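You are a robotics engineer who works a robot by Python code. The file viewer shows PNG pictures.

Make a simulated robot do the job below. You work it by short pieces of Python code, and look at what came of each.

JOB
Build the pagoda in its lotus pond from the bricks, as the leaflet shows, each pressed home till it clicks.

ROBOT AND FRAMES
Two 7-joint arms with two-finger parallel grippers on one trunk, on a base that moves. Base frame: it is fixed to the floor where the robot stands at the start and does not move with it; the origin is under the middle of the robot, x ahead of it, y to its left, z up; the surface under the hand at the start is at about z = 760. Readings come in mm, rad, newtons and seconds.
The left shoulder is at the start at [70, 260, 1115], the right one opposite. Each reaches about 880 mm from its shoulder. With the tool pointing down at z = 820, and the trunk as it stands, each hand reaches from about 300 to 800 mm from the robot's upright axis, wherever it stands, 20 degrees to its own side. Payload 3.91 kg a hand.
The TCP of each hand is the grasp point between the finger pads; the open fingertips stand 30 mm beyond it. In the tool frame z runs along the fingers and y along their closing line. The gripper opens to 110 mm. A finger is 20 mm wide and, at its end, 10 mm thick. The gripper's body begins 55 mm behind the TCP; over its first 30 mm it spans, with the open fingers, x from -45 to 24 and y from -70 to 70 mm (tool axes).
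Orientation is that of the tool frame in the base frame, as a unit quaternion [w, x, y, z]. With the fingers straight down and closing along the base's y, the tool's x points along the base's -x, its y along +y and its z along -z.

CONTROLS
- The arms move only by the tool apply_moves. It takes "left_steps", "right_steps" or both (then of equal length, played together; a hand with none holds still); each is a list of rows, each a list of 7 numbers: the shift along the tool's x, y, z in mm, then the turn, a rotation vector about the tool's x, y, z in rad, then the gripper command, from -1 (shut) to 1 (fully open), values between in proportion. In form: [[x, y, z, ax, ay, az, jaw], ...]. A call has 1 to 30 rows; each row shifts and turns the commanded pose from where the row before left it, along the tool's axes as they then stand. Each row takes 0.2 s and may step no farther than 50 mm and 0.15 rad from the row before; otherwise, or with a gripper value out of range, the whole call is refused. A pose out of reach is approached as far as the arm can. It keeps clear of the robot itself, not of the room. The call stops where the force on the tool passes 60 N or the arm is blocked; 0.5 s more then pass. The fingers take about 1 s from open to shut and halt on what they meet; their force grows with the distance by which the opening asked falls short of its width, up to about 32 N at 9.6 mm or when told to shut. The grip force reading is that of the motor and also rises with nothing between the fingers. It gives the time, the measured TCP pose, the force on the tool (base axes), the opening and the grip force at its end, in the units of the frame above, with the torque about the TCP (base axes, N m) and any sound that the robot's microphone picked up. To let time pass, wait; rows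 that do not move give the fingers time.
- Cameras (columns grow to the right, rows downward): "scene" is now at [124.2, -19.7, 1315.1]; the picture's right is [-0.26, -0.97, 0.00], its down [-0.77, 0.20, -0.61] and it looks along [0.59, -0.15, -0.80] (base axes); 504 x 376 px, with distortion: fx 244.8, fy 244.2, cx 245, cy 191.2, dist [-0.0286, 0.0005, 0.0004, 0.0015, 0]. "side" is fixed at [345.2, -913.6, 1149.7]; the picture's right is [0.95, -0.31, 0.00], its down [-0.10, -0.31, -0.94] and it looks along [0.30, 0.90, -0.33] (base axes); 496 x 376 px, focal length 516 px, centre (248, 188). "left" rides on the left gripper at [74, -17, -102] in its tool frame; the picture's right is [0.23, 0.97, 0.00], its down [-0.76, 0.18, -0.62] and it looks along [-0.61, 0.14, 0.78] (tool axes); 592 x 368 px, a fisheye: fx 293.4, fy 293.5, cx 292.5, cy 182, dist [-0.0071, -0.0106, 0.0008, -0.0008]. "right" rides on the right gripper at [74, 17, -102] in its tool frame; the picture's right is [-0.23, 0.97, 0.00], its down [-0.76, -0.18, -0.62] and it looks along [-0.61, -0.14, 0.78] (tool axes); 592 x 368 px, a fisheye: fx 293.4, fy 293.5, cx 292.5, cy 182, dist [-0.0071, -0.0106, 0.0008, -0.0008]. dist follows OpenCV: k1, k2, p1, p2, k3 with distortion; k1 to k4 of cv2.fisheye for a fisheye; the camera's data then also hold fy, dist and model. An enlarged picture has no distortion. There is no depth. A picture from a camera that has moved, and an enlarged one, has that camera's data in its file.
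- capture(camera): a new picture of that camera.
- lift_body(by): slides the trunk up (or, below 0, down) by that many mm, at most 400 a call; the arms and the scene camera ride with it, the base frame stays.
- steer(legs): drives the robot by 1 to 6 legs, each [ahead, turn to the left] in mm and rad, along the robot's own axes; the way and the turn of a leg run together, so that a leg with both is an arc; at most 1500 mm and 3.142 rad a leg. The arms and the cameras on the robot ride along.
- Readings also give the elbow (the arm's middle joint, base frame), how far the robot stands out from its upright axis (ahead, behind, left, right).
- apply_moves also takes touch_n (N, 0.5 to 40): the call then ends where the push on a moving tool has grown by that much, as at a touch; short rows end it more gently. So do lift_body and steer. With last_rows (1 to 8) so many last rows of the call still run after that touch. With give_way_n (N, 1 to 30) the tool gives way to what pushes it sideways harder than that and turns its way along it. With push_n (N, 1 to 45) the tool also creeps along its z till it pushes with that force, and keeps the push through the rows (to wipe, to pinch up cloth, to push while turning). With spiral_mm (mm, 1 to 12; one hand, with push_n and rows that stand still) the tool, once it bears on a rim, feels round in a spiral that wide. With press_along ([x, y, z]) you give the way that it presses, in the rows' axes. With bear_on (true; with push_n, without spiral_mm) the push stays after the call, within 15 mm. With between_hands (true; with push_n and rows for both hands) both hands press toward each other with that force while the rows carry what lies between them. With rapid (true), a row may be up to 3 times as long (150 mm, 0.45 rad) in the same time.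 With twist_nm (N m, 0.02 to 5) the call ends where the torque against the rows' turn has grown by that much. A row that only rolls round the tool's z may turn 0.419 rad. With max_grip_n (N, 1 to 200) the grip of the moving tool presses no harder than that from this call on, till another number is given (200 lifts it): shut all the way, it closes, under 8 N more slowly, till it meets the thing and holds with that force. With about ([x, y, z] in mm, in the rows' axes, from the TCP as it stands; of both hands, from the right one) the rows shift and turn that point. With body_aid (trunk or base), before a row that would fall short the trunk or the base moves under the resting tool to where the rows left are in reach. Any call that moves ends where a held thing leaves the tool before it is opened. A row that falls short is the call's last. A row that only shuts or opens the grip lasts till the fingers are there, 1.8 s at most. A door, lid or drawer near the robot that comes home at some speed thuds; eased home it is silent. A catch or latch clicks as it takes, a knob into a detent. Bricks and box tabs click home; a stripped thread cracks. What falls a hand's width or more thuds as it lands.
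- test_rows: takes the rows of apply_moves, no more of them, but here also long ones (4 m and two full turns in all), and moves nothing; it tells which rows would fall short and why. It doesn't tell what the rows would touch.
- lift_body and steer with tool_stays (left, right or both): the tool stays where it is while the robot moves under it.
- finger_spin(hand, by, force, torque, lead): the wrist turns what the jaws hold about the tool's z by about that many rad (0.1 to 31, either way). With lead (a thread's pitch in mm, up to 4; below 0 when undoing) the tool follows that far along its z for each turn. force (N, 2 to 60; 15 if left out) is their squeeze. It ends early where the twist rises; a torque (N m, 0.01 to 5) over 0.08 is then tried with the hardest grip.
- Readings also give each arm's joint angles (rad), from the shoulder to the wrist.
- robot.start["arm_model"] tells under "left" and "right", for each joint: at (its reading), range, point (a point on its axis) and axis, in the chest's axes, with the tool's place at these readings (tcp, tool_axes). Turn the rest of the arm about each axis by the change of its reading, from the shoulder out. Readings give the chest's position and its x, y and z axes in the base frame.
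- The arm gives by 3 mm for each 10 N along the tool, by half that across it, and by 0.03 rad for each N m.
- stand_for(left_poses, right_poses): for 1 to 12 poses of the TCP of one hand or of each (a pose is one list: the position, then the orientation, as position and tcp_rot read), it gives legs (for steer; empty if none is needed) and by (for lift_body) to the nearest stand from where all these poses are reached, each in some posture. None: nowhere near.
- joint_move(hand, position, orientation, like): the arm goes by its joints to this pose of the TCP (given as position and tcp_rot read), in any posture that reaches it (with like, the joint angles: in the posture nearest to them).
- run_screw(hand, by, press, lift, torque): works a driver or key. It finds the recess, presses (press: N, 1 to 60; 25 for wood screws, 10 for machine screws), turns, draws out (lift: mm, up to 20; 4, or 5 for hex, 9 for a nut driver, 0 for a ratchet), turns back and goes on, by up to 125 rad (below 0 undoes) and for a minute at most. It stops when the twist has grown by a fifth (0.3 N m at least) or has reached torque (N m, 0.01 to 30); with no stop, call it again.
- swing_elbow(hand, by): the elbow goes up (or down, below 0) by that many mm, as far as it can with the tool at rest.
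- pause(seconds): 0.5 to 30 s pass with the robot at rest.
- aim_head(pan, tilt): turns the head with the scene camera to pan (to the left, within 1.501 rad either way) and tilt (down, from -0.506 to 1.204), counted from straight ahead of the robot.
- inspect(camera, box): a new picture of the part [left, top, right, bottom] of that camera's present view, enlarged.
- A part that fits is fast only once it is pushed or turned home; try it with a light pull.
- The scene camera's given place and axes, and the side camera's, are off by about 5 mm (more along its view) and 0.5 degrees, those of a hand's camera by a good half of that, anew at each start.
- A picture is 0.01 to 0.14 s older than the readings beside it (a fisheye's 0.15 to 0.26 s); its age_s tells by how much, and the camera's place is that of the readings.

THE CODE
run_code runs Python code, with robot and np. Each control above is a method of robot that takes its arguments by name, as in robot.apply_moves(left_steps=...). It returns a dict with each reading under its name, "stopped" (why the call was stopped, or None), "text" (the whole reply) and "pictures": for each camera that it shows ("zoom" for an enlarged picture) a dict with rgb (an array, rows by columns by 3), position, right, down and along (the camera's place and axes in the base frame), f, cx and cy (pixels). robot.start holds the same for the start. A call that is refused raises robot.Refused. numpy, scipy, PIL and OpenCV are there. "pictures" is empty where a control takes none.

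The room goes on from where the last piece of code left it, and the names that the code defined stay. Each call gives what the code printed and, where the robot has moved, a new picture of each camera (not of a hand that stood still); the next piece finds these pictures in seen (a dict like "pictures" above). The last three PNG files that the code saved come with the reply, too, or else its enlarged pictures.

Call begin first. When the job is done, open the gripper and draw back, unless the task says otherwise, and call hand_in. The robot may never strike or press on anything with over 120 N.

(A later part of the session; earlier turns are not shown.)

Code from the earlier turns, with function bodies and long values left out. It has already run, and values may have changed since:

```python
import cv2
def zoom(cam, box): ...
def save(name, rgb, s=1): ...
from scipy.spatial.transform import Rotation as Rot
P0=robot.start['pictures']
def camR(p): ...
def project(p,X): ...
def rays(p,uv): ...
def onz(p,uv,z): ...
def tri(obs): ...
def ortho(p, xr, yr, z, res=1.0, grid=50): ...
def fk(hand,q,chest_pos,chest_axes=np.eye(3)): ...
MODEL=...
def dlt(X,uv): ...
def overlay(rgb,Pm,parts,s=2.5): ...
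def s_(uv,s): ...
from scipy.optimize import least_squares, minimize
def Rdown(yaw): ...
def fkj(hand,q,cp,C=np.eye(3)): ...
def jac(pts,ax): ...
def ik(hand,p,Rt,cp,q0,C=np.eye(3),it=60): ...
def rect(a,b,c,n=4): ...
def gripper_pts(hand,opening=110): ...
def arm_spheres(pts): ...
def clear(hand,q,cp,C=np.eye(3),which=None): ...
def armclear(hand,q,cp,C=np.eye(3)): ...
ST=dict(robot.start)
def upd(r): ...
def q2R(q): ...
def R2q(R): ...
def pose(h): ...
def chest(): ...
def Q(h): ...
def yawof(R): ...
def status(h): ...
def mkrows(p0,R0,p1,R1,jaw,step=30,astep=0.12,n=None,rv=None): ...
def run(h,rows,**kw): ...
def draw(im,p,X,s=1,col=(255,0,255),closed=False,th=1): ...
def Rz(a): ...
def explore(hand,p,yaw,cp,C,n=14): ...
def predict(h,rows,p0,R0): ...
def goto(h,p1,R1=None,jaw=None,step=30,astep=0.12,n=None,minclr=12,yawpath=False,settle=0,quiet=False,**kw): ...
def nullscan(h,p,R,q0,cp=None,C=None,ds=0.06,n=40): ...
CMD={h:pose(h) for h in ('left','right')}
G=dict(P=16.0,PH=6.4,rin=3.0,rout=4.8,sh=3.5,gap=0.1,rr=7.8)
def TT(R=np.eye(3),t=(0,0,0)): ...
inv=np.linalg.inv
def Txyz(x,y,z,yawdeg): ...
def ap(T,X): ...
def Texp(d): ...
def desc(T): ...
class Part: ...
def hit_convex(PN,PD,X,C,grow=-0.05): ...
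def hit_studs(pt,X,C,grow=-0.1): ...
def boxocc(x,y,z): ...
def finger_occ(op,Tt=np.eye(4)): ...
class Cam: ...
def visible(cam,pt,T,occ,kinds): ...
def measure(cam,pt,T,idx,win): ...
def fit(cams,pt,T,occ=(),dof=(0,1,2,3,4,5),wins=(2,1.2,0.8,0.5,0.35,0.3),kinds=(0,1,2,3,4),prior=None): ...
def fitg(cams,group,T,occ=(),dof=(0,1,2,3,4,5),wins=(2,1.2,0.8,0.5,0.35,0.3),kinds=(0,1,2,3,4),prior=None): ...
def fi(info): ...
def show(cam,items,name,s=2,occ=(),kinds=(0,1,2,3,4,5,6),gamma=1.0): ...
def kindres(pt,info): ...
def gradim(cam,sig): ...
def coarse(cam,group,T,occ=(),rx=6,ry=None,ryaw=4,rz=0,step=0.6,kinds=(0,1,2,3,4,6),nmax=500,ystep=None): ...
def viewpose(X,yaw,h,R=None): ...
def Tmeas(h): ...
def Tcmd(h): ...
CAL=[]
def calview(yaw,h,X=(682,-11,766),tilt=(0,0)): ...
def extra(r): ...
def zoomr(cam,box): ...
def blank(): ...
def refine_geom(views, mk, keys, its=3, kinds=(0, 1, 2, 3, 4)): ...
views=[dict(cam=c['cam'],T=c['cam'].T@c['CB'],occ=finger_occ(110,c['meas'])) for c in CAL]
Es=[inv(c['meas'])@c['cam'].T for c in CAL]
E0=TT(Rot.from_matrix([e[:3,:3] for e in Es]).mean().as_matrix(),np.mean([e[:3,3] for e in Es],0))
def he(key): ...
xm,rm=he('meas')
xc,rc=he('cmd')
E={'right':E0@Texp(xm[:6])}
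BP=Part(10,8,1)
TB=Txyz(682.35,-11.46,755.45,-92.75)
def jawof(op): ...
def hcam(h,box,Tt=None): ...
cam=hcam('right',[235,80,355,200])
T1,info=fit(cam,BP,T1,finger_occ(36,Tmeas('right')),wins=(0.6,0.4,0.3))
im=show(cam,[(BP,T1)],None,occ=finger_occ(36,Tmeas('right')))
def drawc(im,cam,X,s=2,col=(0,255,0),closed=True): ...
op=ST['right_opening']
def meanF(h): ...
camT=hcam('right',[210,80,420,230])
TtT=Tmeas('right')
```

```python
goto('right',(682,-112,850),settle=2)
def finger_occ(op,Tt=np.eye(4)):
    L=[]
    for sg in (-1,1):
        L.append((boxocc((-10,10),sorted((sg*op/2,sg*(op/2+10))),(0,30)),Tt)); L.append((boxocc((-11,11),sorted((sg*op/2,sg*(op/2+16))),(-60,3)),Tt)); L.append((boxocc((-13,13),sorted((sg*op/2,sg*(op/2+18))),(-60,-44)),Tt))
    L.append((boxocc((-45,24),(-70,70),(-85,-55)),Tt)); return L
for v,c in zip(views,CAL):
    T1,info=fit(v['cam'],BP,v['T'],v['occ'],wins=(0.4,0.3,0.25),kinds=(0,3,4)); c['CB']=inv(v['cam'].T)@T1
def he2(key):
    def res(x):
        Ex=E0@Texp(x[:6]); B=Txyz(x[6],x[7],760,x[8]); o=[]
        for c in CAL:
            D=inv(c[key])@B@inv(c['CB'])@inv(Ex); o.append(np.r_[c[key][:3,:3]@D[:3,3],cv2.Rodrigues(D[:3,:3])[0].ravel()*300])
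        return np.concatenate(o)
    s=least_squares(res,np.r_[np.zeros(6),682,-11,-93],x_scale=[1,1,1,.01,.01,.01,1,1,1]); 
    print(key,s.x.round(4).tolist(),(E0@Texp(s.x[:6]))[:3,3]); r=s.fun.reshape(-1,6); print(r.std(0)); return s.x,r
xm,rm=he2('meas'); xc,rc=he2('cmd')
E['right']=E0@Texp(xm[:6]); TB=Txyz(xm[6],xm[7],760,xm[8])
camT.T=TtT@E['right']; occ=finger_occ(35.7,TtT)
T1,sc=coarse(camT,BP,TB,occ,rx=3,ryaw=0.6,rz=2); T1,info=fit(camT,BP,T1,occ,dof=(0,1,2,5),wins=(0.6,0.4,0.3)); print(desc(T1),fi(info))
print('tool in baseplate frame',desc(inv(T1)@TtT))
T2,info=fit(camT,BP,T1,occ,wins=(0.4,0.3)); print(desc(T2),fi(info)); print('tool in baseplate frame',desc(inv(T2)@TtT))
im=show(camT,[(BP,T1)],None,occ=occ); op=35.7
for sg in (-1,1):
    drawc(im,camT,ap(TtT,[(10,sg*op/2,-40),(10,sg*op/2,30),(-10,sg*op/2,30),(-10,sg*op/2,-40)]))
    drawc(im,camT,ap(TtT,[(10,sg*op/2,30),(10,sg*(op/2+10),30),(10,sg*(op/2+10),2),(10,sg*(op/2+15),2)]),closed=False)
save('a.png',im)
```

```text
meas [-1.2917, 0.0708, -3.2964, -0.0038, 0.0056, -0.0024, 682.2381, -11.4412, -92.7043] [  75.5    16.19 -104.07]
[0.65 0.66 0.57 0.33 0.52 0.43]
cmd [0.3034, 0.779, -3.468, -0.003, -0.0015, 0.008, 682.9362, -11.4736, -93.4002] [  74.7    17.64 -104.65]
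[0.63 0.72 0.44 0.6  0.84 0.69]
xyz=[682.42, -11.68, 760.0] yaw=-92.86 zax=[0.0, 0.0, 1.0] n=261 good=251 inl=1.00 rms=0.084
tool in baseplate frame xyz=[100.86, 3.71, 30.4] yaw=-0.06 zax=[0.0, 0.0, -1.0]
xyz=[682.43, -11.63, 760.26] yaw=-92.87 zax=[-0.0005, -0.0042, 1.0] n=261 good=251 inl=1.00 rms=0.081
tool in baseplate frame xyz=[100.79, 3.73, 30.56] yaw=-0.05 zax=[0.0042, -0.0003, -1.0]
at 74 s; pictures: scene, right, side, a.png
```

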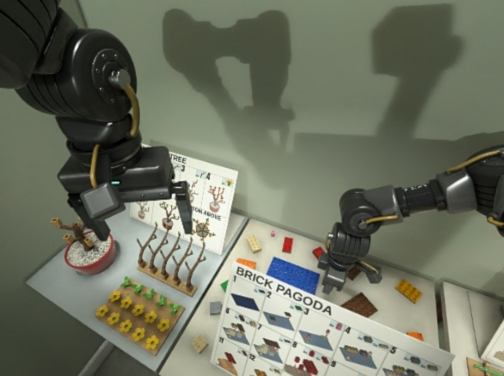

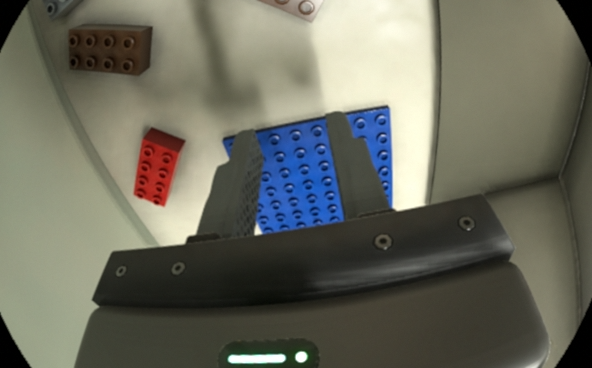

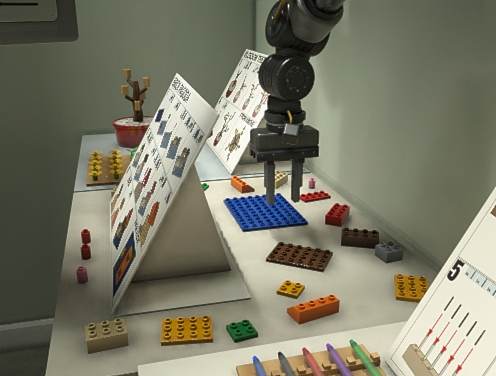

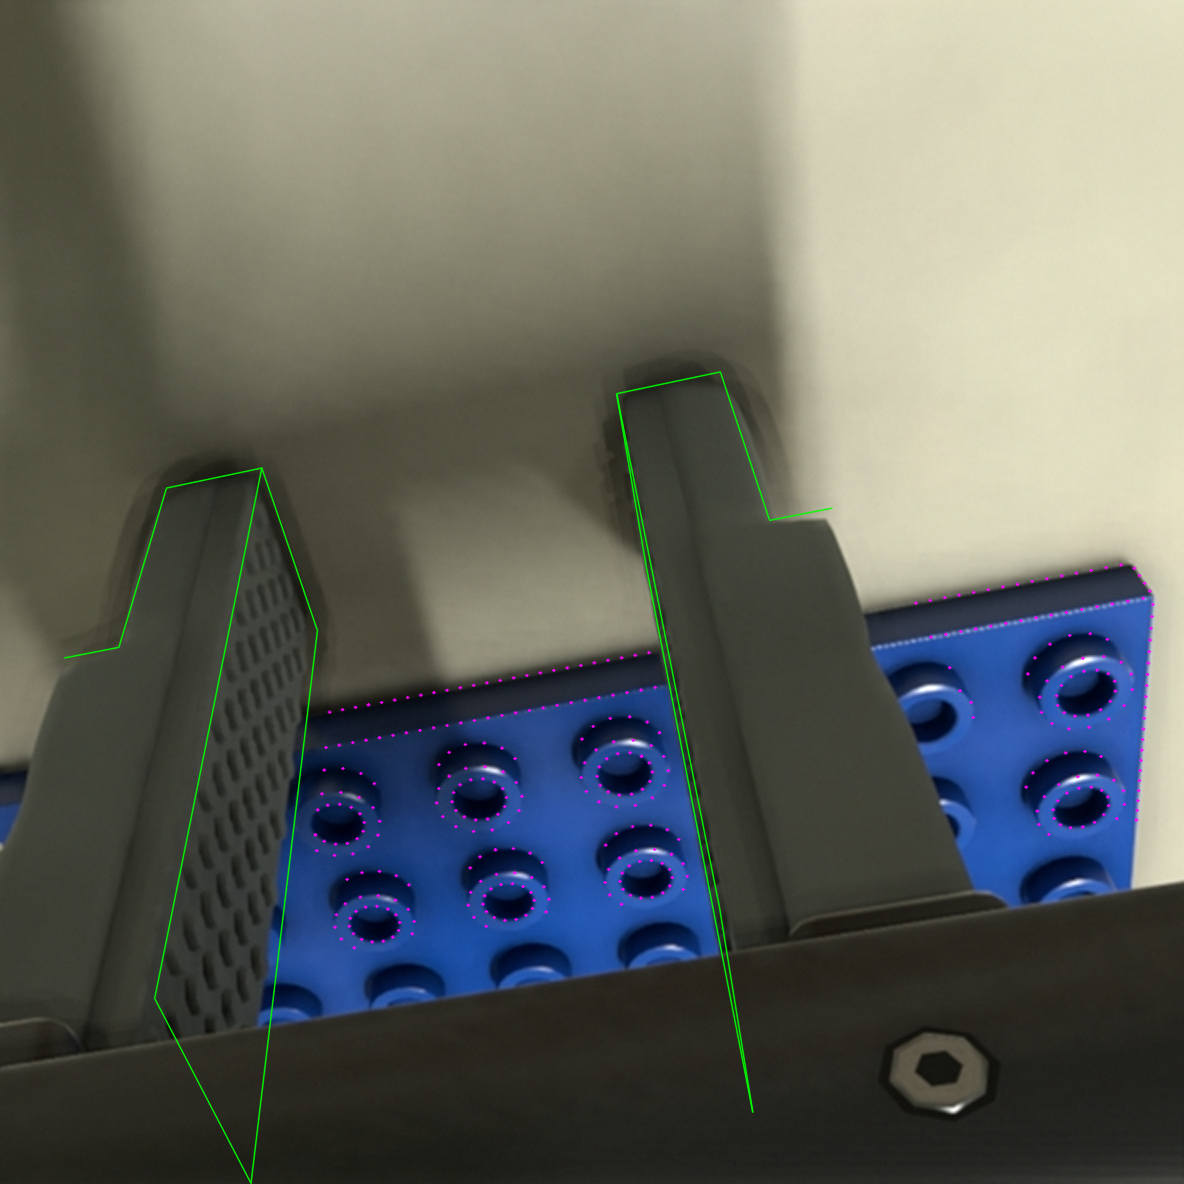

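```python
FE={k:P0['right'][k] for k in ('f','fy','cx','cy','dist','model')}
def fishpic(h):
    T=Tmeas(h)@E[h]; return dict(FE,position=T[:3,3],right=T[:3,0],down=T[:3,1],along=T[:3,2])
def corners(pt,T,m=0): return ap(T,[(sx*(pt.a+m),sy*(pt.b+m),z) for sx in (-1,1) for sy in (-1,1) for z in (0,pt.H+4)])
def boxfor(h,X,minw=70,maxw=220):
    uv=project(fishpic(h),X); lo=uv.min(0);hi=uv.max(0); c=(lo+hi)/2; w=np.clip((hi-lo).max(),minw,maxw)/2
    c=np.clip(c,[w,w],[592-w,368-w]); return [c[0]-w,c[1]-w,c[0]+w,c[1]+w]
def fo(h): return finger_occ(ST[h+'_opening'],Tmeas(h))
def locate(h,pt,T,rx=3,ryaw=3,rz=0,occ=(),name=None,dof=(0,1,2,5),step=0.6,m=None):
    cam=hcam(h,boxfor(h,corners(pt,T,rx+3 if m is None else m))); occ=fo(h)+list(occ)
    if pt.kind=='round': ryaw=0; dof=[d for d in dof if d!=5]
    if rx>6: T,sc=coarse(cam,pt,T,occ,rx=rx,ryaw=ryaw,step=1.2); rx=2.4;ryaw=min(ryaw,4)
    T,sc=coarse(cam,pt,T,occ,rx=rx,ryaw=ryaw,rz=rz,step=step)
    T,info=fit(cam,pt,T,occ,dof=dof,wins=(0.8,0.5,0.4,0.3),prior=[9,9,1.0,.02,.02,1])
    if name: show(cam,[(pt,T)],name,occ=occ,s=1.5)
    info['cam']=cam
    return T,info
PT={'p22':Part(2,2,1),'b22':Part(2,2,3),'b42':Part(4,2,3),'b32':Part(3,2,3),'p64':Part(6,4,1),'p43':Part(4,3,1),'p42':Part(4,2,1),'round':Part(1,1,3,'round'),'slope':Part(2,4,3,'slope')}
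LOOSE={'greenR':('p22',Txyz(517,-377,760,2)),'greenL':('p22',Txyz(590,172,760,38)),'pinkB':('round',Txyz(824,85,760,0)),'pinkF':('round',Txyz(325,-188,760,0)),
'tan24':('b42',Txyz(763,133,760,39)),'greyR':('b22',Txyz(800,-258,760,3)),'greyL':('b22',Txyz(512,168,760,20)),'tan23':('b32',Txyz(350,-352,760,0)),'tan22':('b22',Txyz(415,165,760,-20)),
'brown24':('b42',Txyz(783,-197,760,-23)),'brown46':('p64',Txyz(668,-213,760,-41.4)),'redA':('round',Txyz(335,-43,760,0)),'redB':('round',Txyz(335,-107,760,0)),'red24':('b42',Txyz(795,-85,760,-30)),
'yelB':('p43',Txyz(778,-356,760,58)),'yelF':('p43',Txyz(447,-360,760,-9)),'slopeR':('slope',Txyz(621,-364,760,-83)),'slopeL':('slope',Txyz(683,138,760,184)),'redpl':('p42',Txyz(809,29,760,6)),'yel22':('p22',Txyz(615,-303,760,45))}
goto('right',(682,-112,900)); goto('right',(640,-385,900),92,jaw=jawof(60)); status('right')
p,R=viewpose((517,-377,765),92,90); goto('right',p,R,settle=2); status('right')
T,info=locate('right',PT['p22'],LOOSE['greenR'][1],rx=12,ryaw=10,name='a.png'); print(desc(T),fi(info)); LOOSE['greenR']=('p22',T)
T,info=locate('right',PT['p43'],LOOSE['yelF'][1],rx=12,ryaw=10,name='b.png'); print(desc(T),fi(info))
```

```text
right t=77.1 p=[ 639.2 -384.6  900.1] yaw=91.94 zax=[-0.0, 0.0028, -1.0] open=59.6 grip=0.1 F=[-0.5, 1.0, 0.1] stop=None
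   q=[ 1.65  1.5  -2.21  2.2  -1.09 -0.31  1.07] chest=[ 165.5  -74.9 1286.8] clr={'leaf': (103, 70)}
right t=78.7 p=[ 509.4 -410.3  855.9] yaw=91.94 zax=[-0.0014, 0.0014, -1.0] open=59.6 grip=0.1 F=[-0.5, 0.2, 0.5] stop=None
   q=[ 1.3   1.6  -2.36  2.36 -0.67 -0.66  0.87] chest=[ 166.6  -75.7 1292.9] clr={'leaf': (53, 66)}
xyz=[518.86, -379.11, 760.19] yaw=4.60 zax=[0.0, 0.0, 1.0] n=260 good=253 inl=0.99 rms=0.056
xyz=[453.3, -356.61, 760.38] yaw=-11.64 zax=[0.0, 0.0, 1.0] n=270 good=258 inl=0.99 rms=0.056
at 79 s; pictures: scene, right, side, a.png, b.png
```

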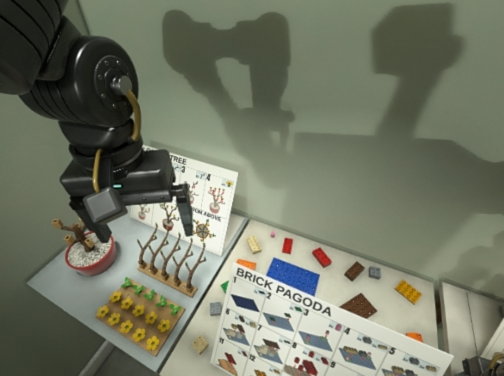

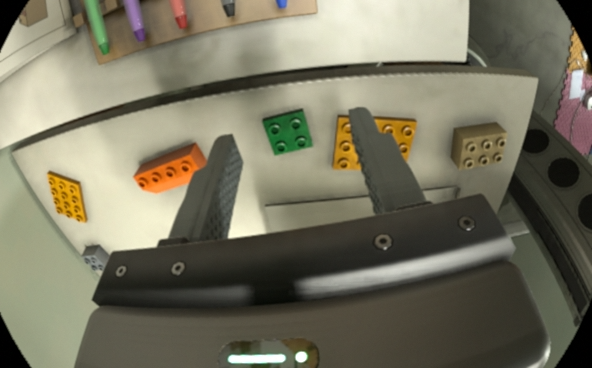

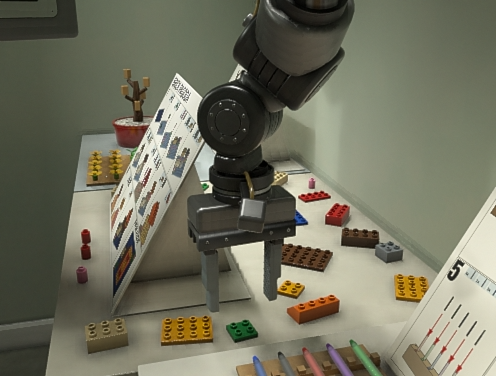

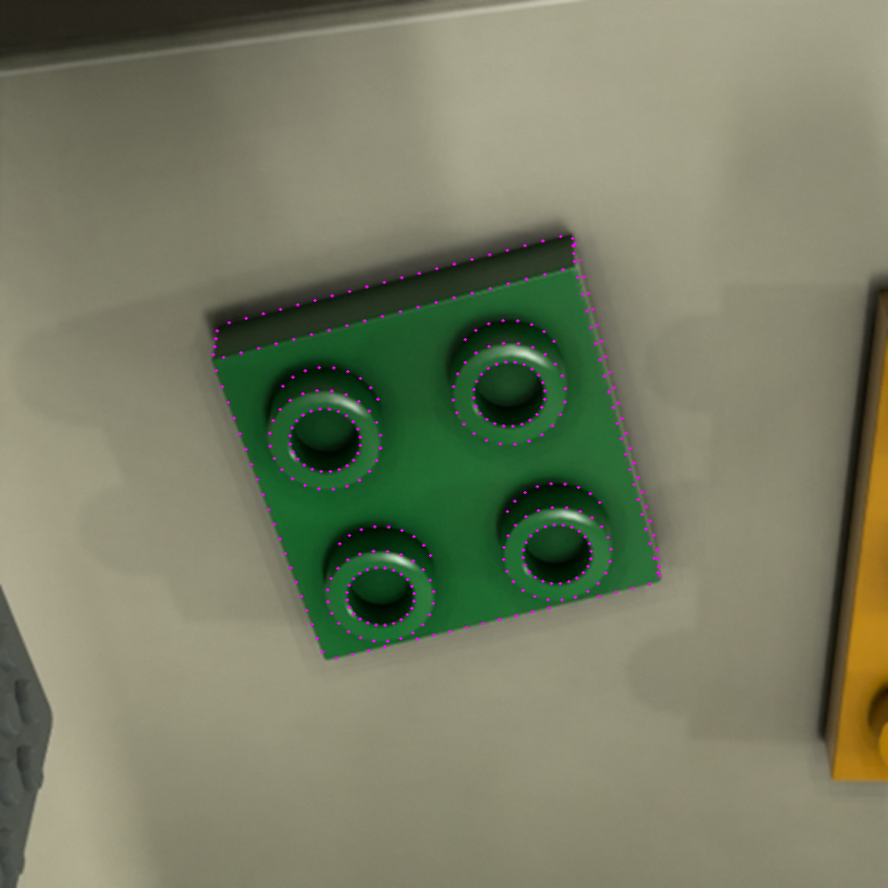

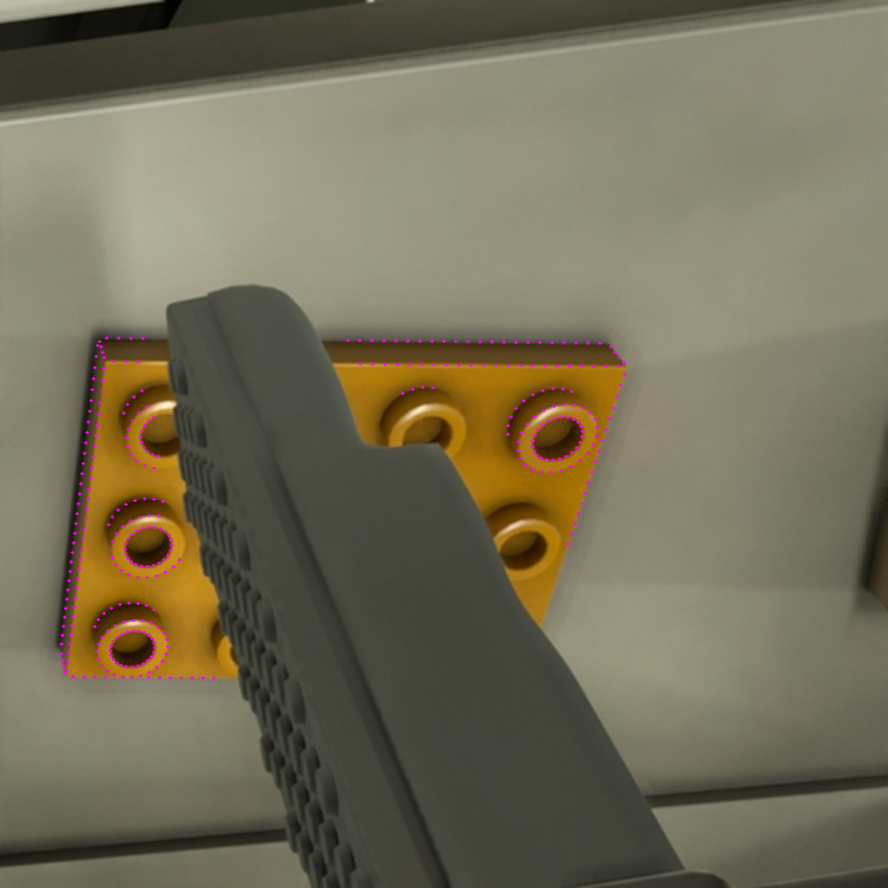

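```python
LOOSE['yelF']=('p43',T)
TIP=30.3
def TG(k,tipz,gx=0,gy=0): return TT(Rdown(np.radians(90*k)),(gx,gy,tipz+TIP))
def moveto(h,Tw,**kw):
    # Tw is given in the frame of the present (noisy) reading
    Tn=Tcmd(h)@inv(Tmeas(h))@Tw
    return goto(h,Tn[:3,3],Tn[:3,:3],**kw)
def up(dz): return TT(t=(0,0,dz))
def rel(h,d,**kw):
    p,R=CMD[h]; return goto(h,p+np.array(d,float),R,**kw)
def err(h,Tw):
    Tm=Tmeas(h); return np.r_[Tw[:3,3]-Tm[:3,3],np.degrees(cv2.Rodrigues(Tw[:3,:3]@Tm[:3,:3].T)[0].ravel())]
def approach(h,name,g,op,hs=(25,8),occ=(),rx=3):
    k,T=LOOSE[name]; pt=PT[k]
    for i,dz in enumerate(hs):
        moveto(h,up(dz)@T@g,jaw=jawof(op),settle=3,step=20)
        T,info=locate(h,pt,T,rx=rx if i==0 else 2,ryaw=3,occ=occ,name='a.png' if i==len(hs)-1 else None); LOOSE[name]=(k,T)
        print(name,desc(T),fi(info),'err',err(h,up(dz)@T@g))
        if info['inl']<0.7 or info['ng']<40: raise RuntimeError('poor fit')
    return T
def grip(h,op=0,n=6,**kw):
    r=run(h,[[0,0,0,0,0,0,jawof(op)]]*n,**kw)
    if r['stopped']: print('STOPPED',r['stopped']); CMD[h]=pose(h)
    print('opening',ST[h+'_opening'],'grip',ST[h+'_grasp_force'],'F',meanF(h),extra(r)); return r
g=TG(1,6.4+0.3)
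T=approach('right','greenR',g,29.5,hs=(25,8,3)); status('right')
```

```text
greenR xyz=[518.02, -379.9, 760.26] yaw=4.53 zax=[0.0, 0.0, 1.0] n=225 good=223 inl=0.99 rms=0.047 err [ 0.92 -0.9  -0.04  0.08  0.08  0.07]
greenR xyz=[518.01, -380.11, 760.77] yaw=4.67 zax=[0.0, 0.0, 1.0] n=200 good=189 inl=0.97 rms=0.051 err [ 0.51  1.29 -0.33  0.08  0.08  0.05]
greenR xyz=[518.78, -380.21, 760.19] yaw=4.52 zax=[0.0, 0.0, 1.0] n=199 good=192 inl=0.97 rms=0.058 err [-0.52 -0.51  0.29  0.08  0.08  0.06]
right t=81.8 p=[ 519.3 -379.7  799.9] yaw=94.46 zax=[0.0015, -0.0014, -1.0] open=29.9 grip=0.1 F=[0.4, -0.1, 0.7] stop=None
   q=[ 0.96  1.37 -2.15  2.23 -0.52 -0.71  0.87] chest=[ 164.6  -76.2 1292.1] clr={'leaf': (23, 40)}
at 82 s; pictures: scene, right, side, a.png
```

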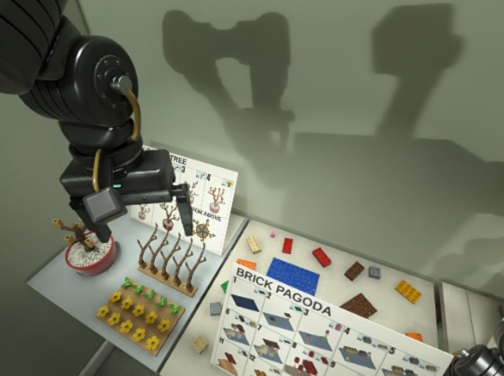

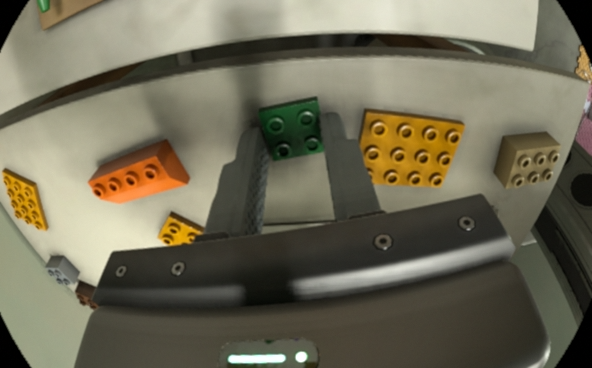

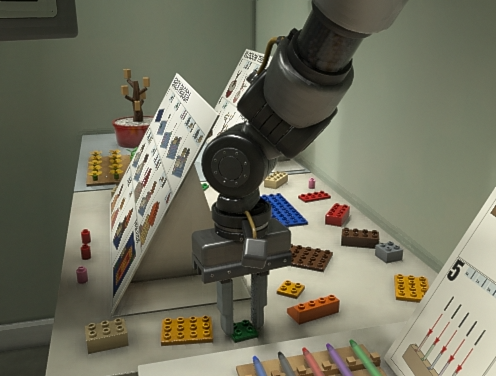

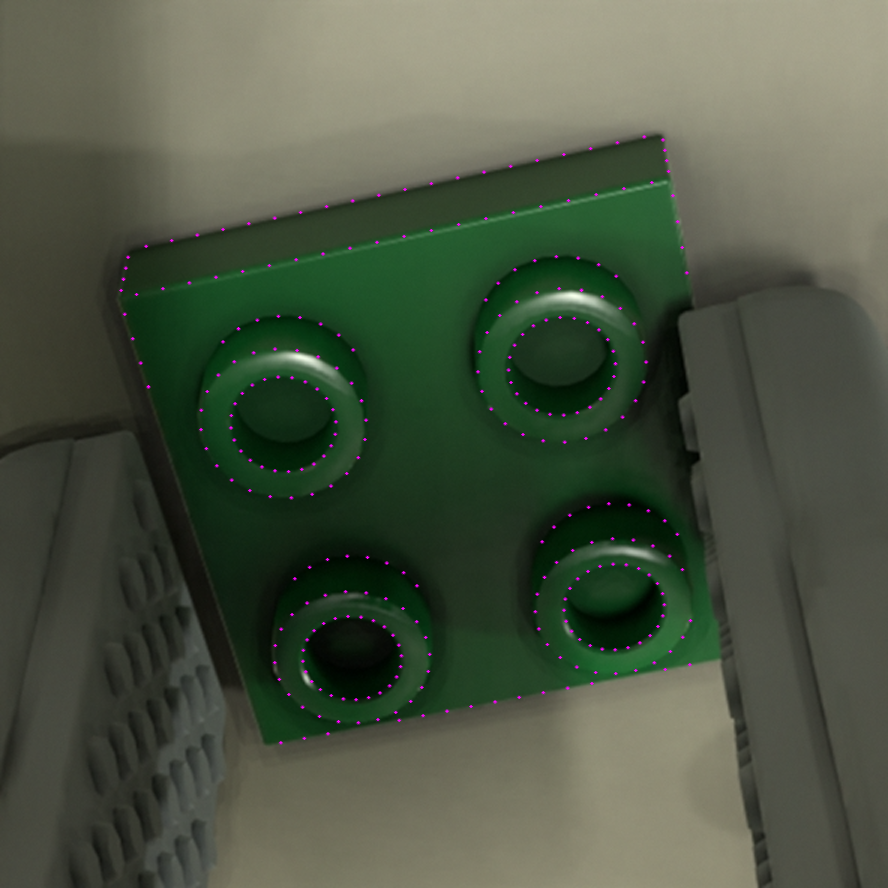

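```python
pt=PT['p22']
def toolinpart(T): return inv(T)@Tmeas('right')
c0=CMD['right'][0].copy(); Rp=T[:3,:3]
for d in [(0,0,0),(0,0,0),(0.5,0,0),(0.5,0,0),(-0.5,0,0),(-0.5,0,0),(0,0.5,0),(0,0.5,0),(0,-0.5,0),(0,-0.5,0),(0,0,1),(0,0,1),(0,0,-1),(0,0,-1),(0,0,0)]:
    rel('right',Rp@np.array(d,float),settle=3)
    T,info=locate('right',pt,T,rx=1.5,ryaw=1); x=toolinpart(T)
    print(Rp.T@(CMD['right'][0]-c0),x[:3,3],'diff',x[:3,3]-Rp.T@(CMD['right'][0]-c0),round(yawof(x[:3,:3]),2),ST['chest position'])
blank()
```

```text
[0. 0. 0.] [ 0.59  0.31 39.96] diff [ 0.59  0.31 39.96] 89.93 [164.8, -76.1, 1292.1]
[0. 0. 0.] [ 0.56  0.36 39.83] diff [ 0.56  0.36 39.83] 89.98 [164.7, -76.2, 1292.1]
[ 0.5 -0.   0. ] [ 0.58  0.37 39.79] diff [ 0.08  0.37 39.79] 89.95 [164.7, -76.2, 1292.1]
[ 1. -0.  0.] [ 1.65  0.63 39.62] diff [ 0.65  0.63 39.62] 89.92 [164.7, -76.2, 1292.1]
[ 0.5 -0.   0. ] [ 1.64  0.6  39.59] diff [ 1.14  0.6  39.59] 89.93 [164.8, -76.2, 1292.1]
[0. 0. 0.] [ 0.76  0.17 39.54] diff [ 0.76  0.17 39.54] 89.97 [164.8, -76.1, 1292.1]
[0.  0.5 0. ] [ 0.6   1.02 39.52] diff [ 0.6   0.52 39.52] 89.95 [164.8, -76.1, 1292.1]
[0. 1. 0.] [ 0.51  0.96 39.52] diff [ 0.51 -0.04 39.52] 89.93 [164.7, -76.2, 1292.1]
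[0.  0.5 0. ] [ 0.57  1.   39.36] diff [ 0.57  0.5  39.36] 89.93 [164.7, -76.2, 1292.1]
[0. 0. 0.] [ 1.01  0.04 39.14] diff [ 1.01  0.04 39.14] 89.96 [164.8, -76.1, 1292.1]
[0. 0. 1.] [ 0.86  0.05 40.3 ] diff [ 0.86  0.05 39.3 ] 89.94 [164.7, -76.2, 1292.1]
[0. 0. 2.] [ 0.71  0.83 41.55] diff [ 0.71  0.83 39.55] 89.91 [164.7, -76.2, 1292.1]
[0. 0. 1.] [ 0.94  1.03 39.94] diff [ 0.94  1.03 38.94] 89.94 [164.7, -76.1, 1292.1]
[0. 0. 0.] [ 0.85  0.79 40.24] diff [ 0.85  0.79 40.24] 89.93 [164.8, -76.2, 1292.1]
[0. 0. 0.] [ 0.86  0.82 40.23] diff [ 0.86  0.82 40.23] 89.94 [164.7, -76.2, 1292.1]
at 95 s; pictures: scene, side
```

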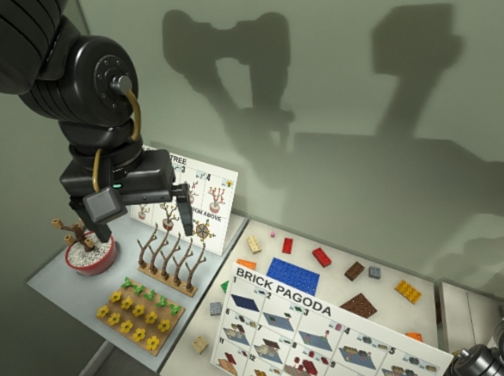

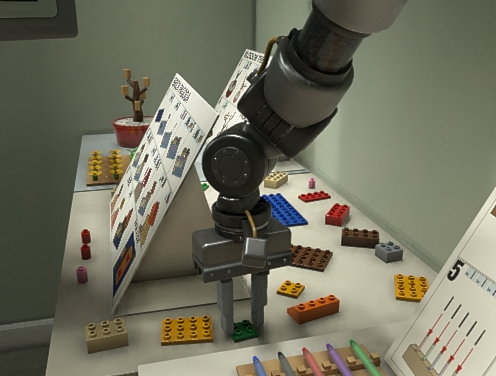

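```python
moveto('right',T@TG(1,6.4+0.1),settle=3,step=2); print(meanF('right'))
T,info=locate('right',pt,T,rx=1.5,ryaw=1); print(desc(toolinpart(T)),fi(info))
grip('right',0,n=8,max_grip_n=16)
T,info=locate('right',pt,T,rx=2,ryaw=2); print(desc(toolinpart(T)),fi(info))
H=inv(Tmeas('right'))@T
rel('right',(0,0,15),step=5,settle=3); status('right')
T2,info=locate('right',pt,Tmeas('right')@H,rx=2,ryaw=2,name='a.png',dof=(0,1,2,3,4,5)); print(desc(toolinpart(T2)),fi(info))
```

```text
[-0.11  0.25  2.1 ]
xyz=[0.14, -0.07, 36.82] yaw=-90.00 zax=[0.0002, 0.0057, -1.0] n=197 good=185 inl=0.98 rms=0.057
opening 25.1 grip 15.4 F [ 0.25 -0.02  3.31] []
xyz=[-0.21, -0.04, 36.86] yaw=-90.03 zax=[0.0002, 0.0057, -1.0] n=182 good=164 inl=0.97 rms=0.061
right t=99.9 p=[ 517.8 -380.4  810.5] yaw=94.62 zax=[-0.0002, 0.0057, -1.0] open=25.1 grip=15.4 F=[-0.6, 0.5, -0.5] stop=None
   q=[ 0.97  1.41 -2.13  2.26 -0.55 -0.7   0.88] chest=[ 164.8  -76.1 1292.1] clr={'leaf': (25, 42)}
xyz=[-0.33, 0.01, 37.05] yaw=-90.14 zax=[0.0028, 0.0009, -1.0] n=182 good=158 inl=0.96 rms=0.059
at 100 s; pictures: scene, right, side, a.png
```

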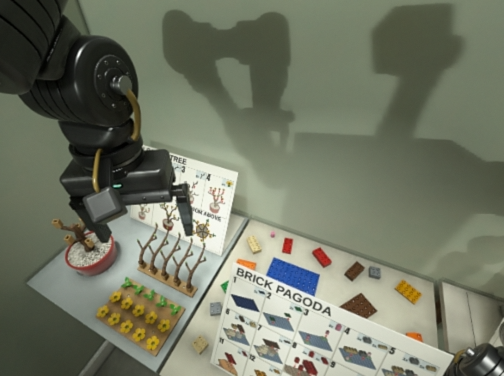

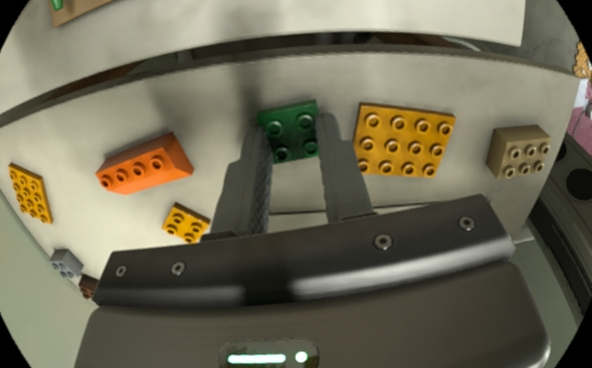

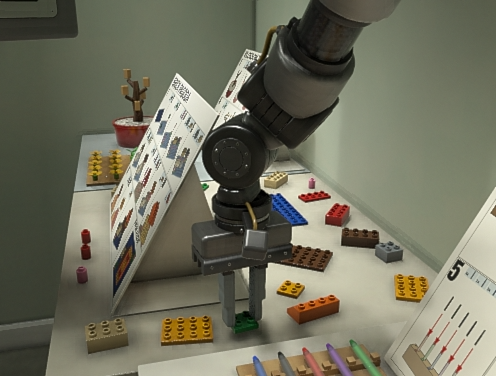

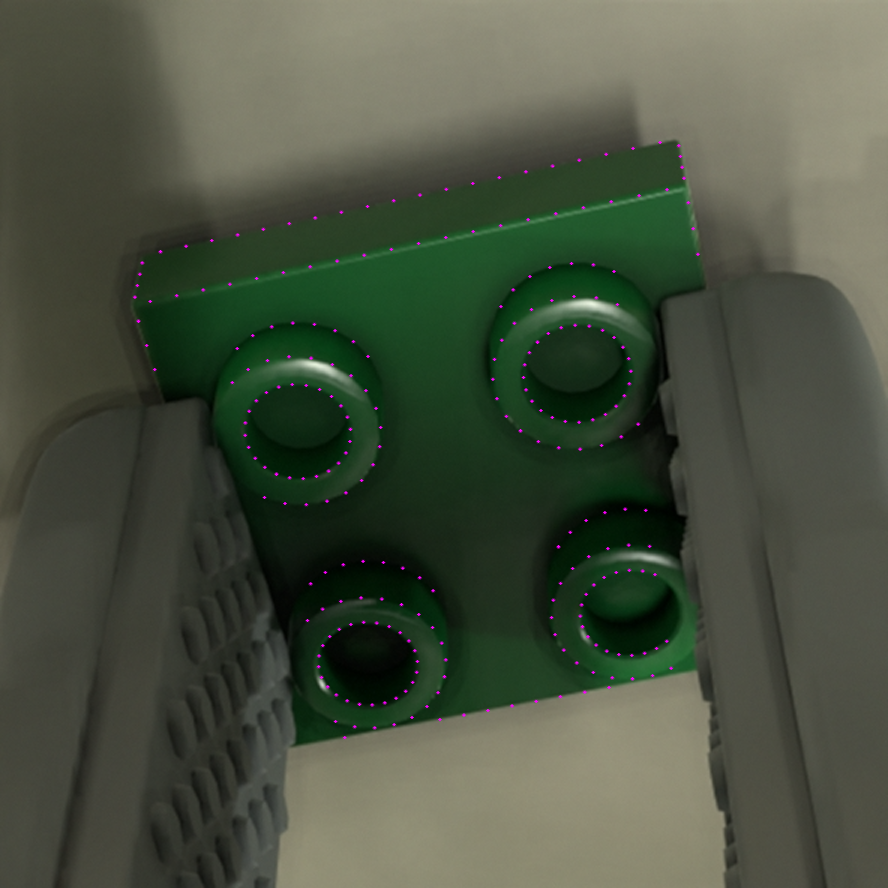

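```python
HELD={'right':(pt,inv(Tmeas('right'))@T2)}
STRUCT=[(BP,np.eye(4))]
MD={m[0]:m[1:] for m in MODEL}
def seat(name,rot=0):
    u,v,a,b,l,h=MD[name]; return Txyz((u+a/2-5)*16,(v+b/2-4)*16,6.4+l*6.4,rot)
def world_struct(TB): return [(p,TB@T) for p,T in STRUCT]
def look_held(h,name=None,rx=1.5):
    pt,H=HELD[h]; T=Tmeas(h)@H
    cam=hcam(h,boxfor(h,corners(pt,T,4))); occ=fo(h)
    T,sc=coarse(cam,pt,T,occ,rx=rx,ryaw=0 if pt.kind=='round' else 1.5,step=0.5)
    dof=(0,1,2,3,4) if pt.kind=='round' else (0,1,2,3,4,5)
    T,info=fit(cam,pt,T,occ,dof=dof,wins=(0.6,0.4,0.3,0.3),prior=[9,9,0.7,.01,.01,1]); HELD[h]=(pt,inv(Tmeas(h))@T)
    if name: show(cam,[(pt,T)],name,occ=occ,s=1.5)
    return T,info
def look_struct(h,box=(200,25,390,215),name=None,rx=2.5,dof=(0,1,2,5),extra_occ=()):
    global TB
    cam=hcam(h,box); occ=fo(h)+list(extra_occ); hl=[]
    if HELD.get(h): hl=[(HELD[h][0],Tmeas(h)@HELD[h][1])]
    T,sc=coarse(cam,STRUCT,TB,occ+hl,rx=rx,ryaw=0.6,rz=1.0,step=0.6)
    T,info=fitg(cam,STRUCT,T,occ+hl,dof=dof,wins=(0.7,0.5,0.35,0.3),prior=[9,9,3,.004,.004,1])
    if name: show(cam,world_struct(T)+hl,name,occ=occ,s=1.7)
    if info['inl']>0.7 and info['ng']>80: TB=Txyz(*T[:3,3],np.degrees(np.arctan2(T[1,0],T[0,0])))
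    else: raise RuntimeError('poor structure fit '+fi(info)+desc(T))
    info['cam']=cam
    return T,info
def perr(h,S):
    # pose of the held part in its seat's frame: x,y,z mm, rx,ry,rz deg
    D=inv(TB@S)@Tmeas(h)@HELD[h][1]; return np.r_[D[:3,3],np.degrees(cv2.Rodrigues(D[:3,:3])[0].ravel())]
def toolfor(h,S,dz): return TB@S@up(dz)@inv(HELD[h][1])
def bestrot(h,name,yaw,rots=(0,90,180,270)):
    return min((seat(name,r) for r in rots),key=lambda S:abs((yawof(toolfor(h,S,0)[:3,:3])-yaw+180)%360-180))
goto('right',(520,-385,860)); goto('right',(660,-370,880)); goto('right',(690,-150,880),180); 
S=bestrot('right','green2',267); Tw=toolfor('right',S,30); print(desc(Tw),yawof(Tw[:3,:3]))
goto('right',Tw[:3,3]+[0,0,30],Tw[:3,:3]); goto('right',Tw[:3,3],Tw[:3,:3],settle=3); status('right')
T,info=look_held('right'); print(desc(inv(HELD['right'][1])),fi(info))
T,info=look_struct('right',name='a.png'); print(desc(T),fi(info),perr('right',S))
```

```text
xyz=[727.49, -77.66, 833.45] yaw=87.16 zax=[-0.0028, -0.0008, -1.0] -92.8402504975882
right t=109.6 p=[725.7 -79.  833.5] yaw=-93.32 zax=[-0.0028, 0.0001, -1.0] open=25.1 grip=15.0 F=[-0.7, -0.2, 0.5] stop=None
   q=[ 1.4   0.56 -2.02  1.62 -1.04 -0.17 -1.55] chest=[ 165.2  -75.7 1292.5] clr={'wall': (60, 69)}
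xyz=[-0.27, 0.06, 36.82] yaw=-90.09 zax=[0.0017, 0.0018, -1.0] n=182 good=164 inl=0.95 rms=0.047
xyz=[682.19, -11.0, 760.01] yaw=-92.88 zax=[0.0, 0.0, 1.0] n=410 good=347 inl=0.87 rms=0.092 [ 1.43  1.61 30.27 -0.1  -0.06 -0.35]
at 110 s; pictures: scene, right, side, a.png
```

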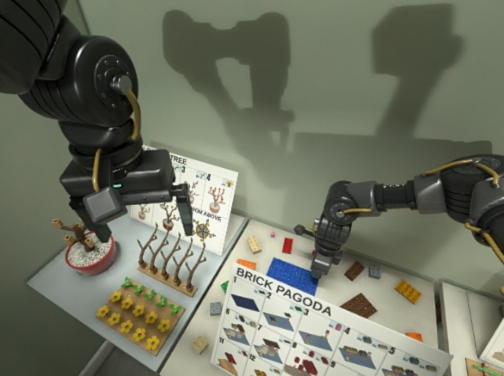

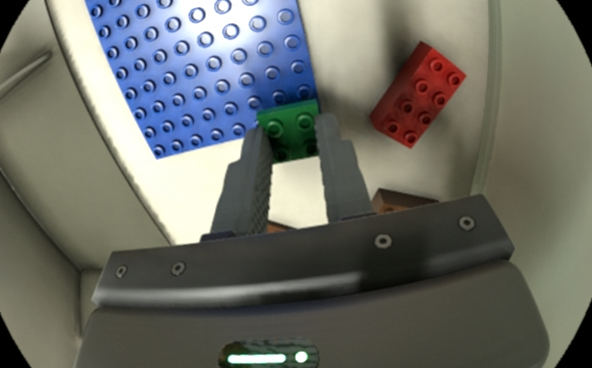

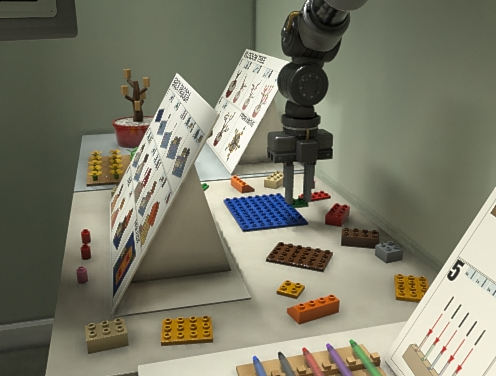

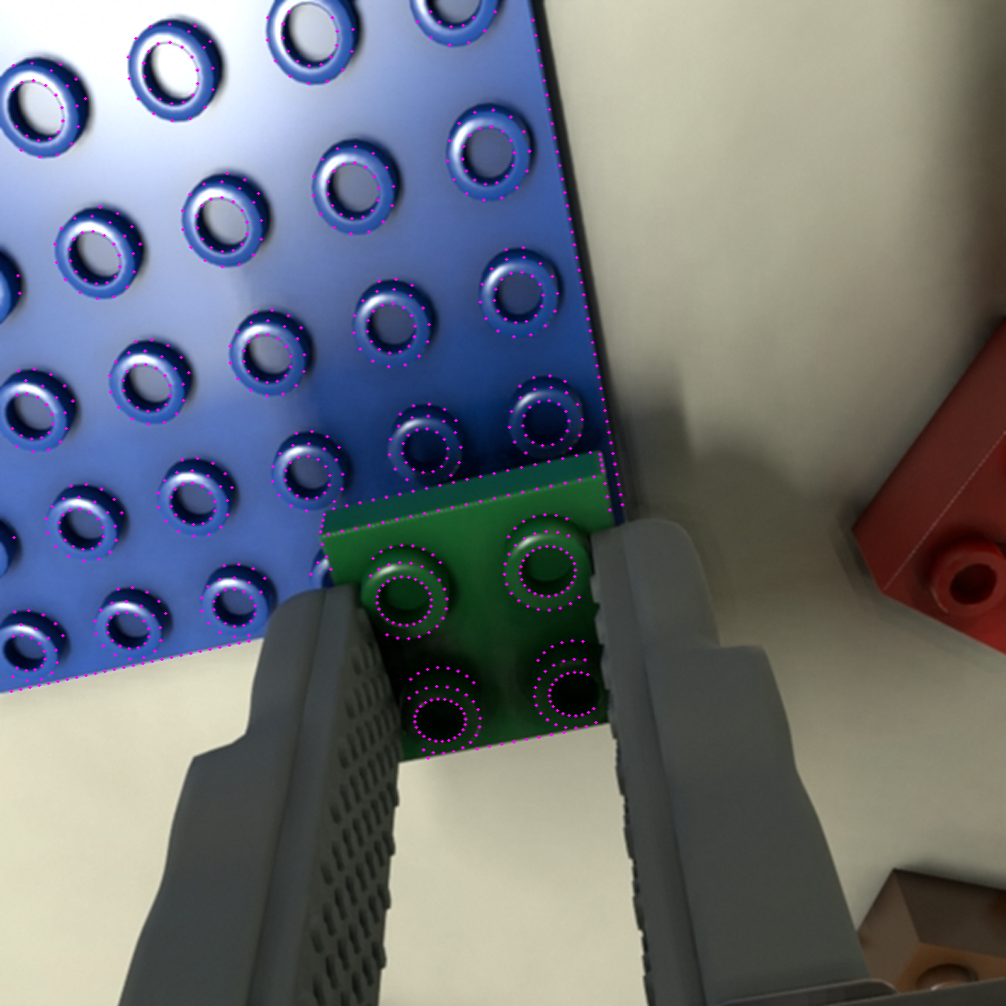

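```python
def measure_all(h,S,box,name=None,held=True):
    if held: look_held(h,rx=1.0)
    T,info=look_struct(h,box,name=name,rx=1.8); return perr(h,S),info
def align(h,S,dz,box=(200,25,390,215),tol=0.3,its=6,name=None,rnd=False):
    for i in range(its):
        e=perr(h,S); d=dz
        if i>0 and abs(e[2]-dz)<0.7: d=dz+(1.0 if e[2]<dz+0.2 else -0.3)
        Tw=toolfor(h,S,d)
        if rnd: # keep the tool's yaw
            Tw=TT(Tmeas(h)[:3,:3],(TB@S@up(d))[:3,3]-Tmeas(h)[:3,:3]@HELD[h][1][:3,3])
        moveto(h,Tw,settle=3,step=8)
        e,info=measure_all(h,S,box,name); print('align',e,fi(info))
        if np.abs(e[:2]).max()<tol and (rnd or abs(e[5])<0.3) and abs(e[2]-dz)<1.6: break
    return e
def sounds(r): return [l for l in extra(r)]
def press(h,S,box=(200,25,390,215),fmax=25,step=1.0,maxn=22,look=True):
    heard=[]
    for i in range(maxn):
        r=rel(h,(0,0,-step),settle=4,quiet=True); F=meanF(h); s=sounds(r); heard+=s
        e=measure_all(h,S,box)[0] if look else None
        print(i,'F',F,'tq',ST[h+'_ft_torque'],'e',e,'op',ST[h+'_opening'],s)
        if r['stopped'] or F[2]>fmax or any('click' in x for x in s): break
    return heard
e=align('right',S,12,tol=0.8,its=2)
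e=align('right',S,5.5)
hd=press('right',S,fmax=15)
e,info=measure_all('right',S,(200,25,390,215),'a.png')
```

```text
align [-0.64 -0.57 12.22 -0.09 -0.01  0.1 ] n=336 good=275 inl=0.88 rms=0.094
align [-0.44 -0.11  5.36 -0.09 -0.05  0.08] n=303 good=255 inl=0.90 rms=0.094
align [ 0.61  0.42  6.2  -0.12 -0.06  0.05] n=312 good=263 inl=0.90 rms=0.086
align [-0.27 -0.95  5.95  0.3   0.03  0.04] n=304 good=260 inl=0.93 rms=0.087
align [ 0.24  0.34  4.76 -0.11 -0.08  0.09] n=302 good=252 inl=0.91 rms=0.089
align [-1.2  -0.21  6.19 -0.09 -0.09 -0.06] n=303 good=247 inl=0.86 rms=0.080
align [ 0.76  0.6   4.31 -0.1  -0.07  0.07] n=308 good=260 inl=0.91 rms=0.087
0 F [ 0.06 -0.2  -0.35] tq [-0.02, -0.01, 0.01] e [ 0.13  0.28  3.1   0.36 -0.08 -0.06] op 25.1 []
1 F [0.01 0.69 1.72] tq [0.03, 0.0, 0.0] e [ 0.09  0.25  2.94  0.3  -0.02 -0.03] op 25.1 []
2 F [0.97 0.64 2.96] tq [0.03, -0.03, 0.01] e [ 0.11  0.24  2.86  0.3  -0.02 -0.03] op 25.1 []
3 F [ 0.05 -0.1   4.91] tq [0.0, 0.03, 0.0] e [ 0.12  0.26  2.56  0.28 -0.03 -0.01] op 25.1 []
4 F [-0.09 -0.56  7.66] tq [-0.04, 0.01, 0.0] e [0.09 0.22 2.53 0.37 0.04 0.  ] op 25.1 []
5 F [ 0.53 -2.41 10.34] tq [-0.13, -0.01, 0.02] e [0.05 0.12 2.48 0.45 0.32 0.04] op 25.1 []
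6 F [ 0.25 -0.97  8.83] tq [-0.03, -0.02, 0.02] e [0.04 0.03 0.94 0.14 0.18 0.01] op 25.1 []
7 F [ 0.   -1.09 10.1 ] tq [-0.06, -0.03, -0.01] e [ 0.01 -0.15  1.   -0.06  0.23  0.02] op 25.1 []
8 F [ 0.95 -1.37 10.62] tq [-0.03, 0.01, 0.01] e [ 0.08  0.04 -0.21  0.05  0.08  0.03] op 25.1 ['heard: click']
at 126 s; pictures: scene, right, side, a.png
```

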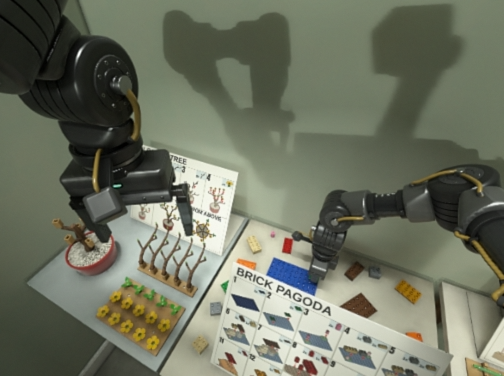

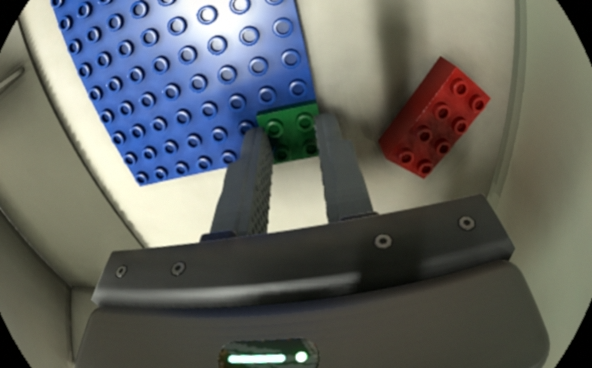

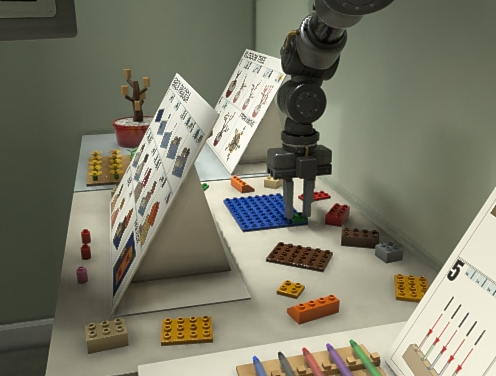

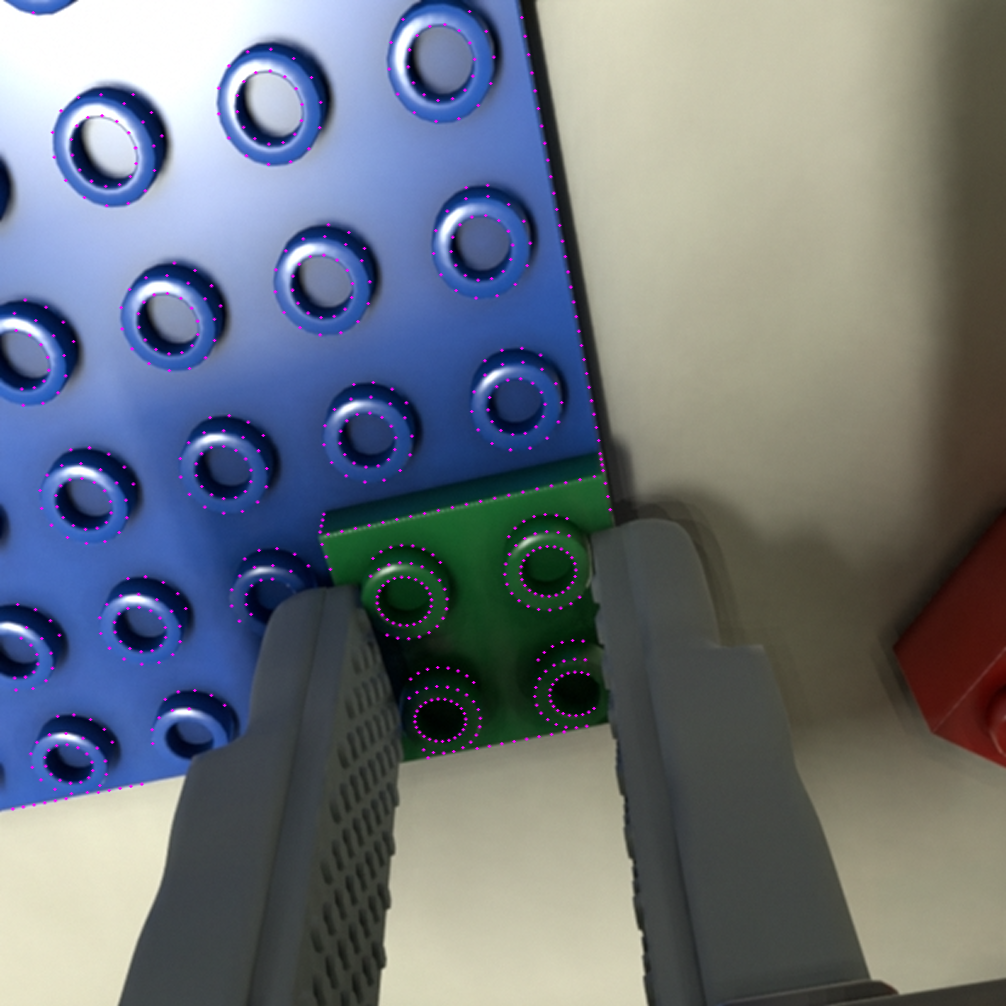

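```python
def release(h,S,op,extra_push=1.5,lift=25):
    if extra_push: r=rel(h,(0,0,-extra_push),settle=4,quiet=True); print('extra',meanF(h),sounds(r))
    for i in range(4):
        F=meanF(h)
        if F[2]<3: break
        r=rel(h,(0,0,max(1.0,(F[2]-1.5)*0.28)),settle=4,quiet=True); print('unload',meanF(h),sounds(r))
    grip(h,op,n=5); pt=HELD[h][0]; HELD[h]=None; STRUCT.append((pt,S))
    r=rel(h,(0,0,lift),step=6,settle=3)
def verify(h,k=-1,name='a.png',box=None):
    pt,S=STRUCT[k]; k=k%len(STRUCT)
    cam=hcam(h,box or boxfor(h,corners(pt,TB@S,26),minw=100)); occ=fo(h)
    rest=[s for i,s in enumerate(STRUCT) if i!=k]
    T,sc=coarse(cam,STRUCT,TB,occ,rx=2.4,ryaw=0.6,rz=1.0)
    T,i1=fitg(cam,rest,T,occ+[(pt,T@S)],dof=(0,1,2,5),wins=(0.7,0.5,0.35,0.3))
    T2,i2=fit(cam,pt,T@S,occ+[(p,T@s) for p,s in rest],dof=(0,1,2) if pt.kind=='round' else (0,1,2,5),wins=(0.8,0.5,0.35,0.3))
    D=inv(T@S)@T2; print('verify: struct',desc(T),fi(i1),'| part off',D[:3,3],np.degrees(cv2.Rodrigues(D[:3,:3])[0].ravel()),fi(i2))
    if name: show(cam,[(p,T@s) for p,s in STRUCT],name,occ=occ,s=1.5)
release('right',S,36); verify('right'); del LOOSE['greenR']
zs=zoom('side',[215,175,325,250]); save('b.png',zs['rgb'],2)
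```

```text
extra [ 0.16 -1.77 12.61] []
unload [ 0.34 -0.95  8.14] []
unload [-0.15 -0.16  3.31] []
unload [ 0.09  0.11 -0.34] []
opening 35.7 grip 0.1 F [-0.03 -0.05 -0.12] []
verify: struct xyz=[680.78, -12.12, 759.29] yaw=-92.57 zax=[0.0, 0.0, 1.0] n=314 good=271 inl=0.93 rms=0.083 | part off [ 0.02 -0.17  0.24] [0.   0.   0.03] n=215 good=211 inl=0.99 rms=0.077
at 134 s; pictures: scene, right, side, a.png, b.png
```

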